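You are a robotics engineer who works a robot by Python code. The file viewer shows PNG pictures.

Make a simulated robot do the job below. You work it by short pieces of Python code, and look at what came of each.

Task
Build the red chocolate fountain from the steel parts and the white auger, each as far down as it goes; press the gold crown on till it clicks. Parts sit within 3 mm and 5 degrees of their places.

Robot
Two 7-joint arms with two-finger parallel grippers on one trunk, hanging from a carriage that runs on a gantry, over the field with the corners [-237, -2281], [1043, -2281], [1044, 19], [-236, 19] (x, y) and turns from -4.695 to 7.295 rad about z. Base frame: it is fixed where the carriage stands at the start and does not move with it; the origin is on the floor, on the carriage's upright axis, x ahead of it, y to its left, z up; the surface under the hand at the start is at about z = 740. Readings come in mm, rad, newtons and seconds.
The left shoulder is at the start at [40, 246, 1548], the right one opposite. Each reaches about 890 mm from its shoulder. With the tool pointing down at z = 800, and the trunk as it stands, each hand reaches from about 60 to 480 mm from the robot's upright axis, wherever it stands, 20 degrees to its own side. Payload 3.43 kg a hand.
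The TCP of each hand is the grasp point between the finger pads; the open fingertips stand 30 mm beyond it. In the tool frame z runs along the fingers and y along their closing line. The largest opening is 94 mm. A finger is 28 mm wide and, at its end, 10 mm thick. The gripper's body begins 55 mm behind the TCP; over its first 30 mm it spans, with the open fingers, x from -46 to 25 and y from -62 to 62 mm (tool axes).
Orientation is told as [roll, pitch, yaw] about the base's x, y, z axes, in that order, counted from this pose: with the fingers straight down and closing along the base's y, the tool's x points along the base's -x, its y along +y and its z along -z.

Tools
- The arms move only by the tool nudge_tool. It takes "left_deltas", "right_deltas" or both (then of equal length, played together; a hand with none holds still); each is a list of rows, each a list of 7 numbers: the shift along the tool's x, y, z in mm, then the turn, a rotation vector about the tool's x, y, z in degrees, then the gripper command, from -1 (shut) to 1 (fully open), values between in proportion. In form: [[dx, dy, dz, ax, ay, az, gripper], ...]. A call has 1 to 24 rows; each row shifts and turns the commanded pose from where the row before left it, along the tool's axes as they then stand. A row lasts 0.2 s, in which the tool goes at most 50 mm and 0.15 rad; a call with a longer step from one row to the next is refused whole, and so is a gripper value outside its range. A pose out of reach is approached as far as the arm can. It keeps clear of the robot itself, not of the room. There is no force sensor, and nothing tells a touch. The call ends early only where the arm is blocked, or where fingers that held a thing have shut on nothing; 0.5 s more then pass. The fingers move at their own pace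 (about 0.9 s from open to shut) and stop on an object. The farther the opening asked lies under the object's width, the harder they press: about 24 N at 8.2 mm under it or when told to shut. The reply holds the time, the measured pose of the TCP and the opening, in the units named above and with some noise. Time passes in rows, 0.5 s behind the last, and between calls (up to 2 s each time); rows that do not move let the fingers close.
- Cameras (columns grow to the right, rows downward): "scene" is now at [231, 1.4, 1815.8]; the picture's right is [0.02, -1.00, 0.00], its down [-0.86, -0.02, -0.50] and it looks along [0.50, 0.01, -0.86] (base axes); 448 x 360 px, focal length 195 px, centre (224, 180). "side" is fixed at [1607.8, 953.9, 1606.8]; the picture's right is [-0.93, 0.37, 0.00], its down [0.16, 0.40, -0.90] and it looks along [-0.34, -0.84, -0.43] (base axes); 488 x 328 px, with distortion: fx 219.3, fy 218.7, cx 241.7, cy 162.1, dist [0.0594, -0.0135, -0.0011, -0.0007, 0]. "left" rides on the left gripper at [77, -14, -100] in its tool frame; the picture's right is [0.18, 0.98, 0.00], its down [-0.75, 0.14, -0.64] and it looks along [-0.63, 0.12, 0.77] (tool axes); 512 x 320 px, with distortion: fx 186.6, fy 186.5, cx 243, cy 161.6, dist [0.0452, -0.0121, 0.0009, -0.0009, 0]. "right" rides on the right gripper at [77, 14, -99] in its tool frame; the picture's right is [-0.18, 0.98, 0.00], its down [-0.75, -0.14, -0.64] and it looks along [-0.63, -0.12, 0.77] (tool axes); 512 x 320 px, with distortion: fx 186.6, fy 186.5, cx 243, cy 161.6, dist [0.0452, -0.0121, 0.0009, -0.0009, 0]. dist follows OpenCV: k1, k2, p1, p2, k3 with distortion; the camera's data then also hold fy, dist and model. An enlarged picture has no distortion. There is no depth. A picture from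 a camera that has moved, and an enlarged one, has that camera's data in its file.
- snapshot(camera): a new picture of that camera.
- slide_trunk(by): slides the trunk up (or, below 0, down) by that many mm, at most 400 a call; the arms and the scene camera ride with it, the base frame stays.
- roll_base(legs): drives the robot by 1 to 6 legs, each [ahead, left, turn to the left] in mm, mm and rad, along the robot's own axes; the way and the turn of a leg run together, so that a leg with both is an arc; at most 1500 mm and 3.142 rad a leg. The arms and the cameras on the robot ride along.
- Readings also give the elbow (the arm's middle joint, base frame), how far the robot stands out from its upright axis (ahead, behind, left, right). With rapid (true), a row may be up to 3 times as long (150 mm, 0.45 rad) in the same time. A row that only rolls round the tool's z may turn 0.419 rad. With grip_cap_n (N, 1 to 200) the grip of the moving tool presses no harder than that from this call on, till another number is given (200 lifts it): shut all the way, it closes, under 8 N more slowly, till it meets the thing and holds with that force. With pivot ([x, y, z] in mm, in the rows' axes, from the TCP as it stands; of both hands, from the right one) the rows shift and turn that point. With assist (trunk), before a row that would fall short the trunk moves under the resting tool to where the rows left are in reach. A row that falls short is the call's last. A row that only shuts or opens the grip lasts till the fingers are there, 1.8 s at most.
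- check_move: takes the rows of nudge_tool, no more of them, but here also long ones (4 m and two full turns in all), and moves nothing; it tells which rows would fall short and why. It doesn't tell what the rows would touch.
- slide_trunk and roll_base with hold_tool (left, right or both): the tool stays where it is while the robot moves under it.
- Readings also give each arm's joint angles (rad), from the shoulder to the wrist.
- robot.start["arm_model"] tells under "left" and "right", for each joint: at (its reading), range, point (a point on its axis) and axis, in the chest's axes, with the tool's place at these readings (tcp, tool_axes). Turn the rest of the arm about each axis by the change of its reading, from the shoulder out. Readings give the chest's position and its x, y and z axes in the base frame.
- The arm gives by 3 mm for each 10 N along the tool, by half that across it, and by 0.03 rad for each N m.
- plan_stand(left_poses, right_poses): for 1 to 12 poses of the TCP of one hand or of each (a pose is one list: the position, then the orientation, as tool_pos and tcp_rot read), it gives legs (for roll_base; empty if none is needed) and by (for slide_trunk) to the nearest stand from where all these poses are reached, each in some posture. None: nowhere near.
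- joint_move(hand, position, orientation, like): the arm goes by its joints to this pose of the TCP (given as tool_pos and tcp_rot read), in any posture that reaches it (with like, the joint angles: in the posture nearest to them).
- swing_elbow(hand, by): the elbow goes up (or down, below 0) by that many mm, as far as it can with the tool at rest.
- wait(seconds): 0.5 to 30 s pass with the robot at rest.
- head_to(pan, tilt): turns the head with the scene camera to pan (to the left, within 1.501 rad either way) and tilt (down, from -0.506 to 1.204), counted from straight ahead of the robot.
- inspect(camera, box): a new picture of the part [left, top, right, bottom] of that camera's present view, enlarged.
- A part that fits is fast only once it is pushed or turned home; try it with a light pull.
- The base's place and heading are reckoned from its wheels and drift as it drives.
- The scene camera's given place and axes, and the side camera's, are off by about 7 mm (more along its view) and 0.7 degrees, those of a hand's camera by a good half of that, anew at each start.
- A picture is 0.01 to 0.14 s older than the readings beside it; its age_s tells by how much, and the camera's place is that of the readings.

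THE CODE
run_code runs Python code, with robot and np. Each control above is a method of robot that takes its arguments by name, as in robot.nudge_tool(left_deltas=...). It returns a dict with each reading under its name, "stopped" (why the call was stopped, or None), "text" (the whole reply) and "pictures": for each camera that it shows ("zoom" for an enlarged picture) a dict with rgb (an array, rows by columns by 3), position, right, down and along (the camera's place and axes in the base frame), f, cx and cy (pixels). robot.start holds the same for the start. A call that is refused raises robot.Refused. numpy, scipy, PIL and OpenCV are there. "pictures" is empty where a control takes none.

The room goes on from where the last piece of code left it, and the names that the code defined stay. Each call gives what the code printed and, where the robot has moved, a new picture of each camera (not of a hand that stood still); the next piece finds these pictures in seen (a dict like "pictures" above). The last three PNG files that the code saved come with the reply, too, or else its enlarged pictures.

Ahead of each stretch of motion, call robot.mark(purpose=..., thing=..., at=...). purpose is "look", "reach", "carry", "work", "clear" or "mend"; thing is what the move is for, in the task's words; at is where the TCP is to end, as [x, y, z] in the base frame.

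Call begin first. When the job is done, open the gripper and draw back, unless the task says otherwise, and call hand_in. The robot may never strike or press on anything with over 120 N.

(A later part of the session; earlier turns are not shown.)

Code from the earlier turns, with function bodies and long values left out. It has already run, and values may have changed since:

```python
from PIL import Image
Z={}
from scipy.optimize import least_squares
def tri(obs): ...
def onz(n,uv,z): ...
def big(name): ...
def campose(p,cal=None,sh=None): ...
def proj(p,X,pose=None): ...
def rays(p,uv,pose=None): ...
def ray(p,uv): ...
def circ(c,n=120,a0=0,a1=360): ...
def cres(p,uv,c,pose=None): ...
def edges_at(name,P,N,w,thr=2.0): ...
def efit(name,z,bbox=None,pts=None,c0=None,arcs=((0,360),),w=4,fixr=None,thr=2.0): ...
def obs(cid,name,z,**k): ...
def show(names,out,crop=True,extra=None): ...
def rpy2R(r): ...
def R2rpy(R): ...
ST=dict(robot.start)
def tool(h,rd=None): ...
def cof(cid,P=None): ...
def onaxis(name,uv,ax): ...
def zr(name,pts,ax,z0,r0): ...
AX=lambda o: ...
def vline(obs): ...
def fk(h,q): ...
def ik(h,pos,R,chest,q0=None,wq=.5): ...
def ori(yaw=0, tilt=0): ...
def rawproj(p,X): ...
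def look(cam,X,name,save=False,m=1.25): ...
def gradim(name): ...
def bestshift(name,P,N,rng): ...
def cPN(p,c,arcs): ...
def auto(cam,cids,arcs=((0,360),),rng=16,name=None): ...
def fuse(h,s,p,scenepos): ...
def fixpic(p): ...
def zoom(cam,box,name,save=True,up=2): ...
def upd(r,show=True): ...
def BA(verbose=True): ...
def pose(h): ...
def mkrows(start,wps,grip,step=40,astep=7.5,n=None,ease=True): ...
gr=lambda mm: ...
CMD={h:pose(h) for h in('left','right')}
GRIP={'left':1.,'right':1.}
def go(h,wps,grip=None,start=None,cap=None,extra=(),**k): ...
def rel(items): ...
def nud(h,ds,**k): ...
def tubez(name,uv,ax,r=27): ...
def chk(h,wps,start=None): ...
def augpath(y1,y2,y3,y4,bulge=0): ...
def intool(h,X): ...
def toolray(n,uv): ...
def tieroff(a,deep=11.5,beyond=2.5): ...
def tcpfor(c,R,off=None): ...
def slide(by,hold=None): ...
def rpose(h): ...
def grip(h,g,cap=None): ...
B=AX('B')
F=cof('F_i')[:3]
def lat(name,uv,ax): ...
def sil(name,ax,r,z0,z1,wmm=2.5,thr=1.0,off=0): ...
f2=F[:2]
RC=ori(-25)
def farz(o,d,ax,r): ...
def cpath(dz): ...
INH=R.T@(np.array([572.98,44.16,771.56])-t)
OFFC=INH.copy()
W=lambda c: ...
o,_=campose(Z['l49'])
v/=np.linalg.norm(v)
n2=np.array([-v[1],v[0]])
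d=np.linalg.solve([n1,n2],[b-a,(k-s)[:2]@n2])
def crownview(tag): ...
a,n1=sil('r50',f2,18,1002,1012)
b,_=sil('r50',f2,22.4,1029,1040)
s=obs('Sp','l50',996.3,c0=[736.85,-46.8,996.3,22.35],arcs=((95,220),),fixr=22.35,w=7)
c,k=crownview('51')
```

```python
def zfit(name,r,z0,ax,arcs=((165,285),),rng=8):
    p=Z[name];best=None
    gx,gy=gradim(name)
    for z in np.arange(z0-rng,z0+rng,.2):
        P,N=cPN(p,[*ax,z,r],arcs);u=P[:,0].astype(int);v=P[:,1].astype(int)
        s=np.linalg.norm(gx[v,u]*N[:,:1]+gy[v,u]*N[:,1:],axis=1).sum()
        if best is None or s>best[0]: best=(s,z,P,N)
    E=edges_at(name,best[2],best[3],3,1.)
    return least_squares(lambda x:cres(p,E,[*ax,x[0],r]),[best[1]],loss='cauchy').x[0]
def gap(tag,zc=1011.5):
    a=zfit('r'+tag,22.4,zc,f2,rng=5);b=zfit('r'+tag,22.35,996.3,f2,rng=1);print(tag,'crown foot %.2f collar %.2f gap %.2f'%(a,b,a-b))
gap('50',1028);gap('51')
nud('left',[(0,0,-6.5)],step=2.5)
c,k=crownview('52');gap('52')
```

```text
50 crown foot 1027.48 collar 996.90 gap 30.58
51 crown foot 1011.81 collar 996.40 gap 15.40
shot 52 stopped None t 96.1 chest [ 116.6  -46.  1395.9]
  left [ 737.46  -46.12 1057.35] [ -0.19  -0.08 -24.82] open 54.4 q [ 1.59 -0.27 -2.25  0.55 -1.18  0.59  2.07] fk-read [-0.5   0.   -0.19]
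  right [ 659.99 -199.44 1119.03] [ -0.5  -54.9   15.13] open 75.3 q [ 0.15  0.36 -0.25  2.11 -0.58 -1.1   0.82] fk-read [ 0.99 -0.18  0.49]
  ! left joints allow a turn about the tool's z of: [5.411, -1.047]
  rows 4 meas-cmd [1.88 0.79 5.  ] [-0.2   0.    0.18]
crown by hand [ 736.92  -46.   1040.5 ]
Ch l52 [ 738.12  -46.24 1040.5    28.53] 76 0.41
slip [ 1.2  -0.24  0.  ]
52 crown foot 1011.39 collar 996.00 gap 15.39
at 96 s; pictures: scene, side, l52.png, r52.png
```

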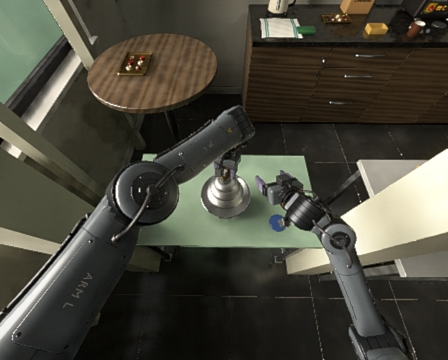

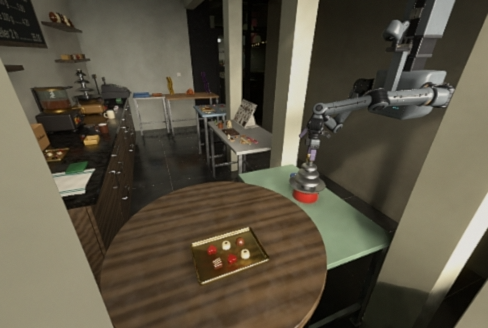

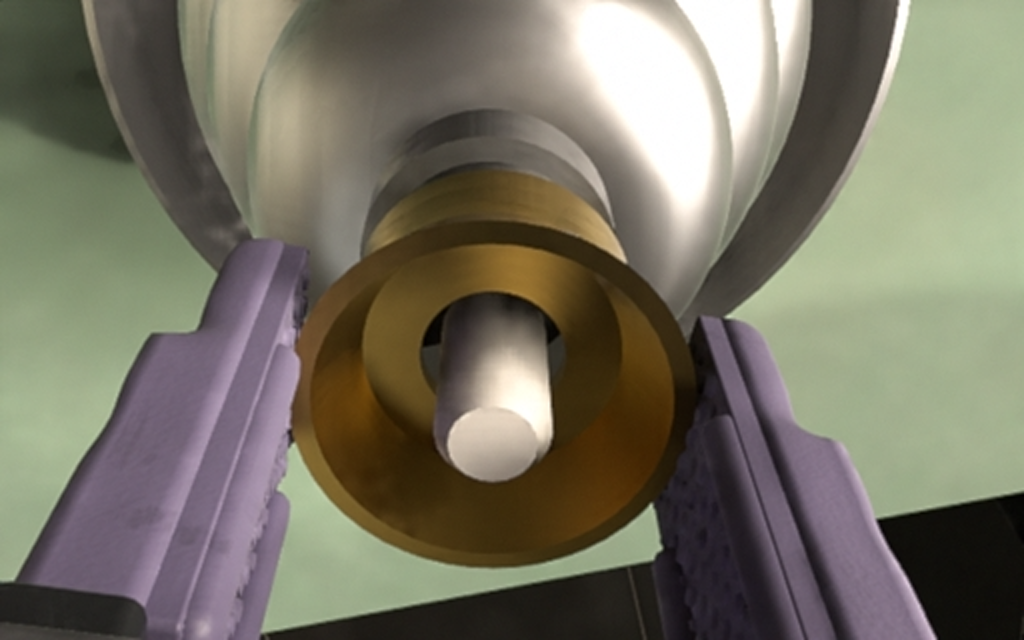

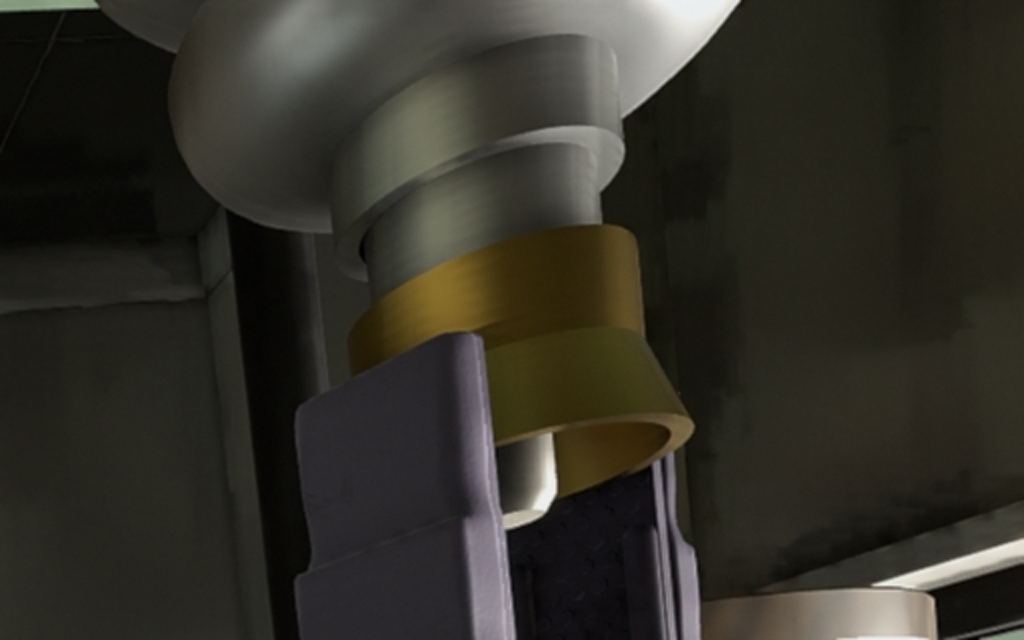

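```python
nud('left',[(0,0,8.5)],step=3)
c,k=crownview('53')
def gap(tag,zc=1013):
    a=zfit('r'+tag,22.4,zc,f2,rng=6);b=zfit('r'+tag,22.35,997,f2,rng=1.6);b2=zfit('r'+tag,22.35,983.5,f2,rng=4);print(tag,'crown foot %.2f collar %.2f gap %.2f collar foot %.2f'%(a,b,a-b,b2))
gap('52');gap('53')
```

```text
shot 53 stopped None t 97.3 chest [ 115.9  -46.1 1395.4]
  left [ 735.63  -46.55 1058.27] [ -0.15   0.06 -25.  ] open 54.4 q [ 1.6  -0.26 -2.25  0.56 -1.19  0.58  2.06] fk-read [-0.1   0.11 -0.07]
  right [ 659.22 -199.33 1119.18] [ -0.41 -54.96  15.04] open 75.3 q [ 0.15  0.36 -0.25  2.12 -0.58 -1.1   0.82] fk-read [ 0.36 -0.36 -0.63]
  ! left joints allow a turn about the tool's z of: [5.411, -1.047]
  rows 5 meas-cmd [ 0.05  0.36 -2.58] [-0.11  0.12  0.  ]
crown by hand [ 735.05  -46.4  1041.42]
Ch l53 [ 736.31  -46.67 1041.42   28.64] 75 0.41
slip [ 1.25 -0.26  0.  ]
52 crown foot 1011.40 collar 996.01 gap 15.39 collar foot 982.02
53 crown foot 1011.73 collar 996.37 gap 15.35 collar foot 982.27
at 97 s; pictures: scene, side, l53.png, r53.png
```

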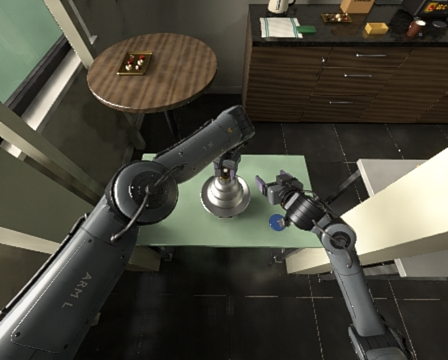

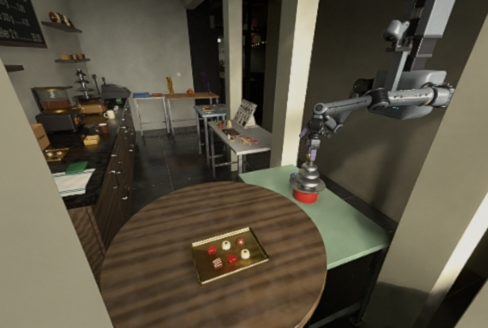

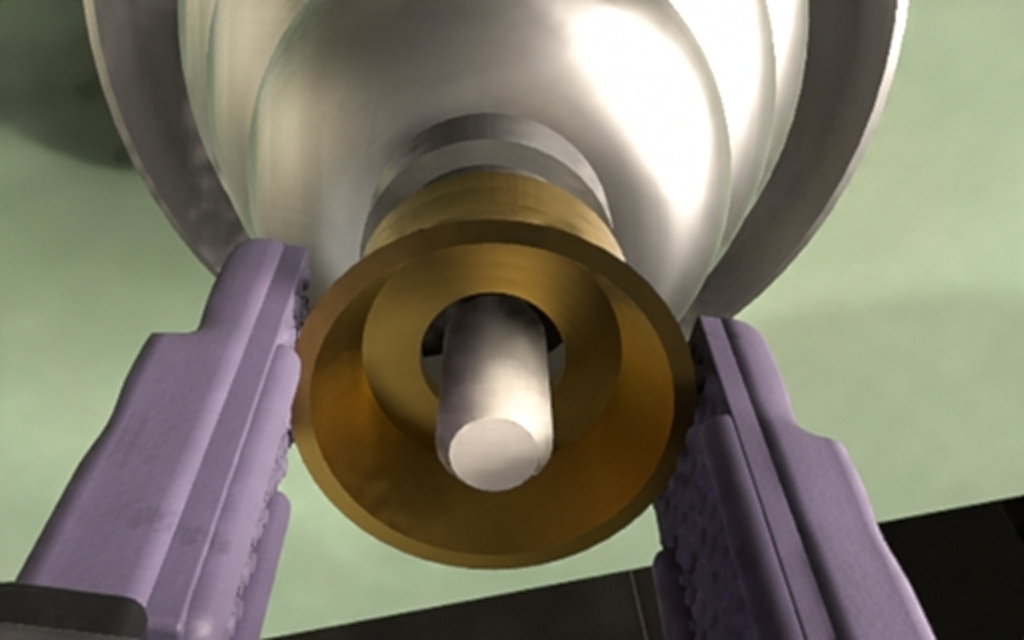

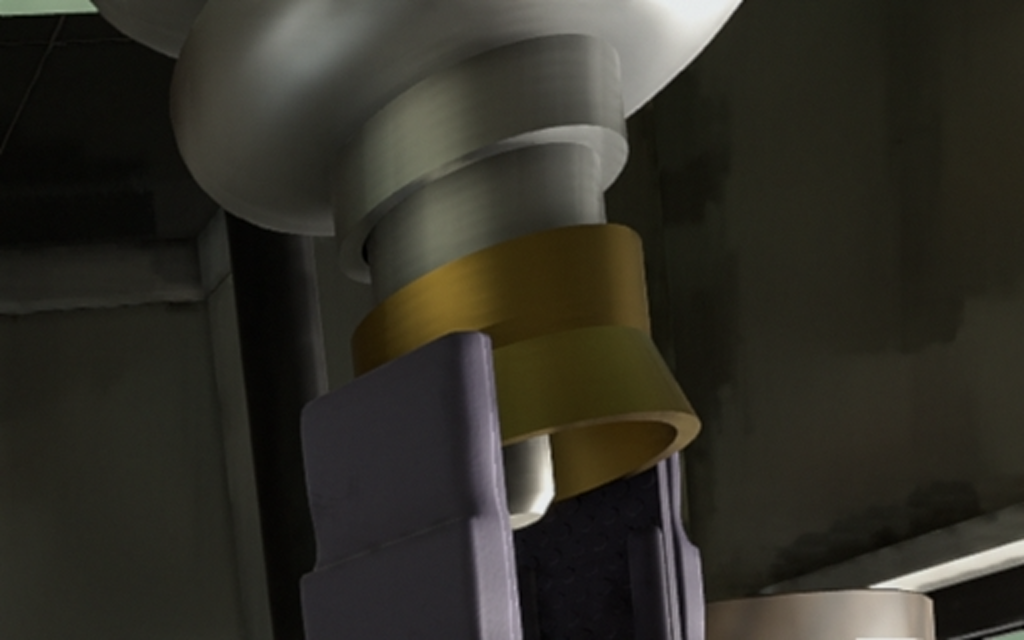

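```python
p,R=CMD['left'];p0=p+[0,0,-3.4]
wl=[(p0+[-2,1,45],R),([655,45,1130],R)]
rows=mkrows(CMD['left'],[(p0,R)],-1)+[[0,0,0,0,0,0,gr(76)]]+mkrows((p0,R),wl,gr(80),step=30)
c=robot.check_move(left_deltas=rows)['text'];print(c)
if c.startswith('every'):
    robot.mark(purpose='clear',thing='gold crown',at=[655,45,1130])
    upd(robot.nudge_tool(left_deltas=rows));CMD['left']=(np.array(wl[-1][0],float),R);GRIP['left']=gr(80);print(ST['left_elbow'])
    zoom('right',[280,0,430,100],'r54',True);gap('54')
    XA=np.vstack([circ([*B,740,90],24),circ([*B,1050,30],24),circ([*B,852,116],24)])
    look('side',XA,'d54',True,m=1.02);look('left',XA,'l54',True,m=1.02);look('scene',XA,'s54',False,m=1.02)
```

```text
every row is in reach
shot 54 stopped None t 100.1 chest [ 116.3  -46.2 1396.7]
  left [ 655.48   43.98 1130.88] [ -0.19  -0.12 -25.01] open 79.7 q [ 1.85  0.27 -2.01  1.47 -1.23  0.3   2.33] fk-read [ 1.39  0.1  -0.27]
  right [ 659.24 -199.5  1119.25] [ -0.48 -55.02  15.1 ] open 75.3 q [ 0.15  0.36 -0.25  2.11 -0.58 -1.1   0.82] fk-read [ 1.21 -0.44 -0.09]
  ! left joints allow a turn about the tool's z of: [5.585, -0.698]
[481.0, 266.8, 1478.3]
54 crown foot 1011.73 collar 996.38 gap 15.35 collar foot 982.28
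at 100 s; pictures: scene, left, side, r54.png, d54.png, l54.png
```

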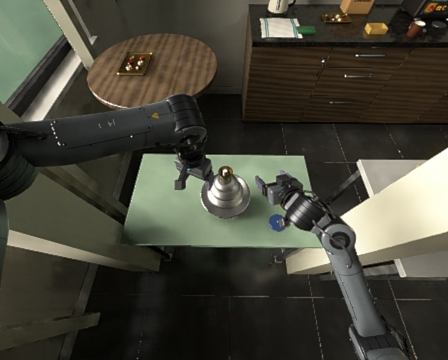

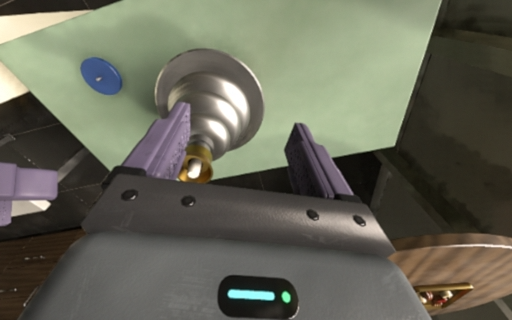

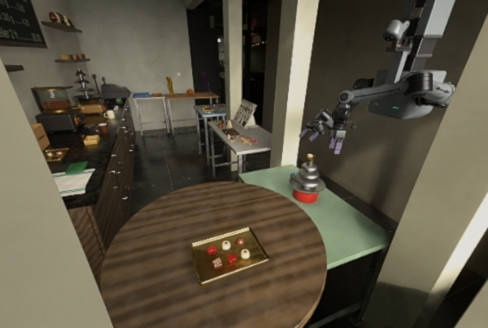

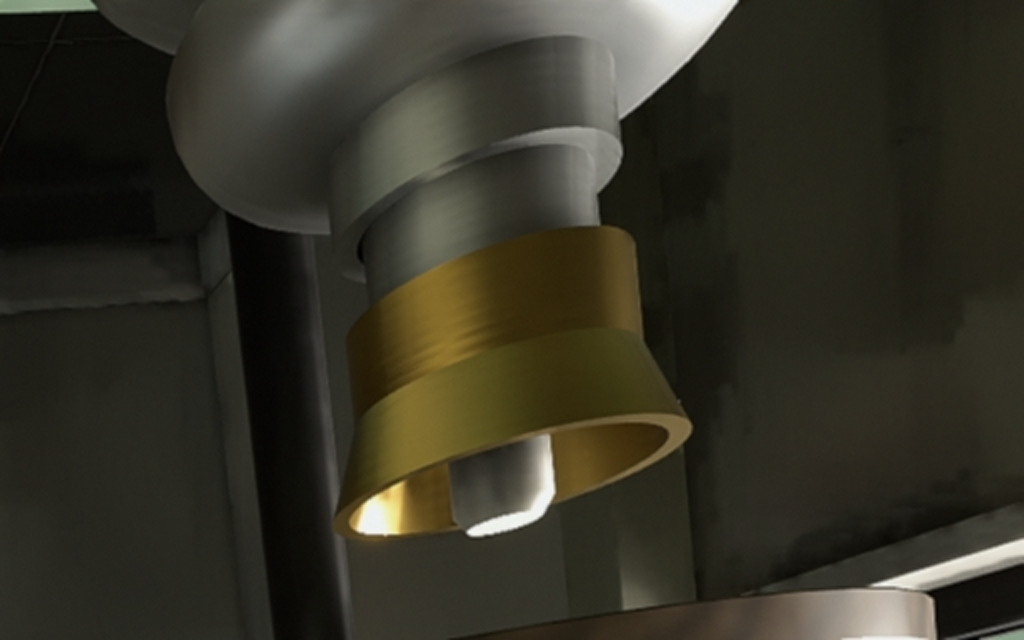

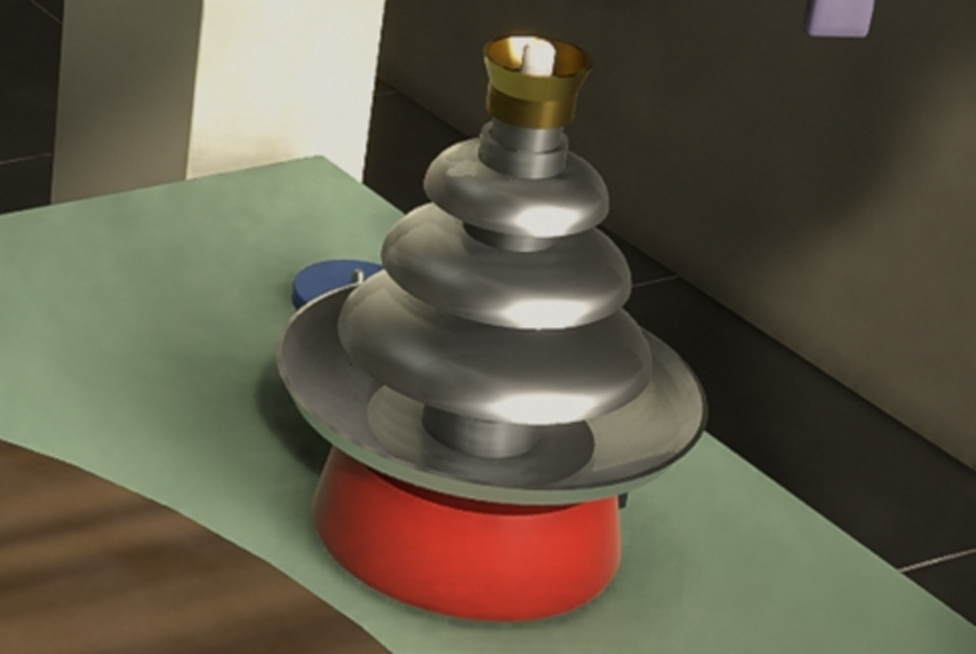

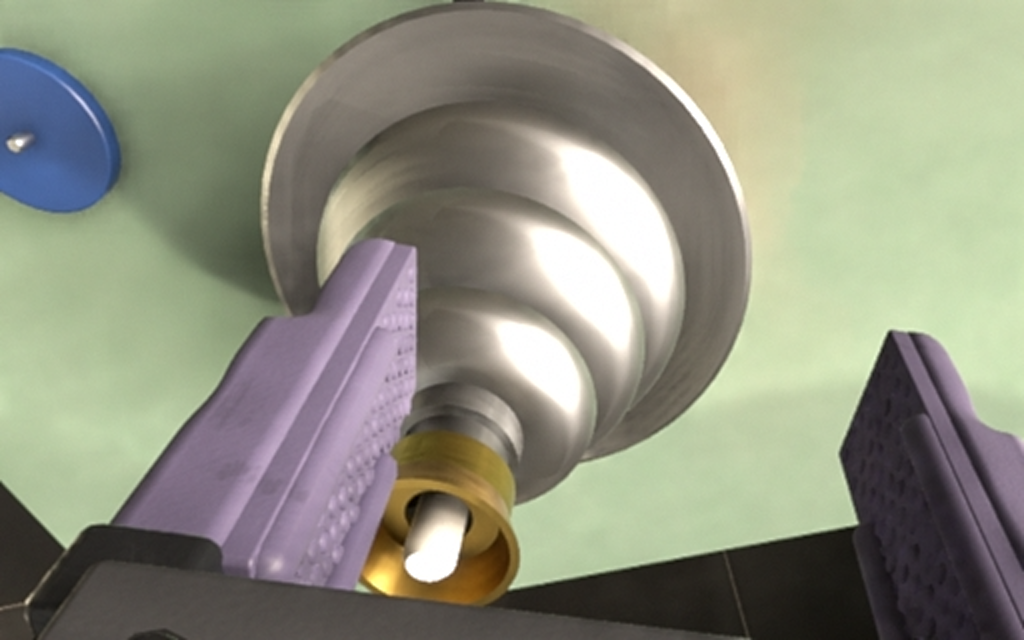

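```python
print('auger top',tri([('r54',(507,524)),('l54',(427,564)),('d54',(538,43))]))
obs('Cf','r54',1043.5,bbox=[333,413,692,540],arcs=((120,320),),fixr=27.9)
for nm,r,z in(('L',84.3,911.7-38),('M',68,954.6-35),('S',49.3,996.3-32)): obs(nm+'f','l54',z,c0=[*f2,z,r],arcs=((40,170),),w=6,fixr=r)
print('stand pin',onz('l54',(27,139),753),'start',AX('A'))
Image.fromarray(big('s54')).save('s54.png')
```

```text
auger top (array([ 736.14,  -46.34, 1050.65]), [0.6, 1.1, 1.1])
Cf r54 [ 737.43  -45.01 1043.5    27.9 ] 40 0.5
Lf l54 [734.58 -47.22 873.7   84.3 ] 25 0.36
Mf l54 [736.08 -47.83 919.6   68.  ] 14 0.19
Sf l54 [734.22 -48.3  964.3   49.3 ] 24 0.5
stand pin [ 634.45 -301.28  753.  ] start [ 635.71 -301.06]
at 100 s; pictures: s54.png
```

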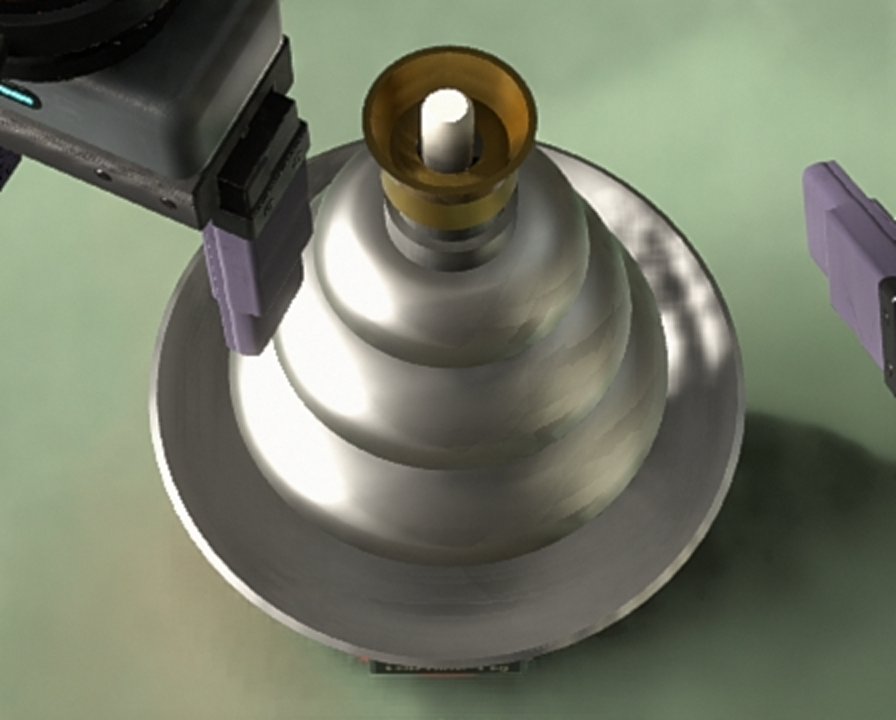

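Request:
hand_in()

```text
Handed in.
```

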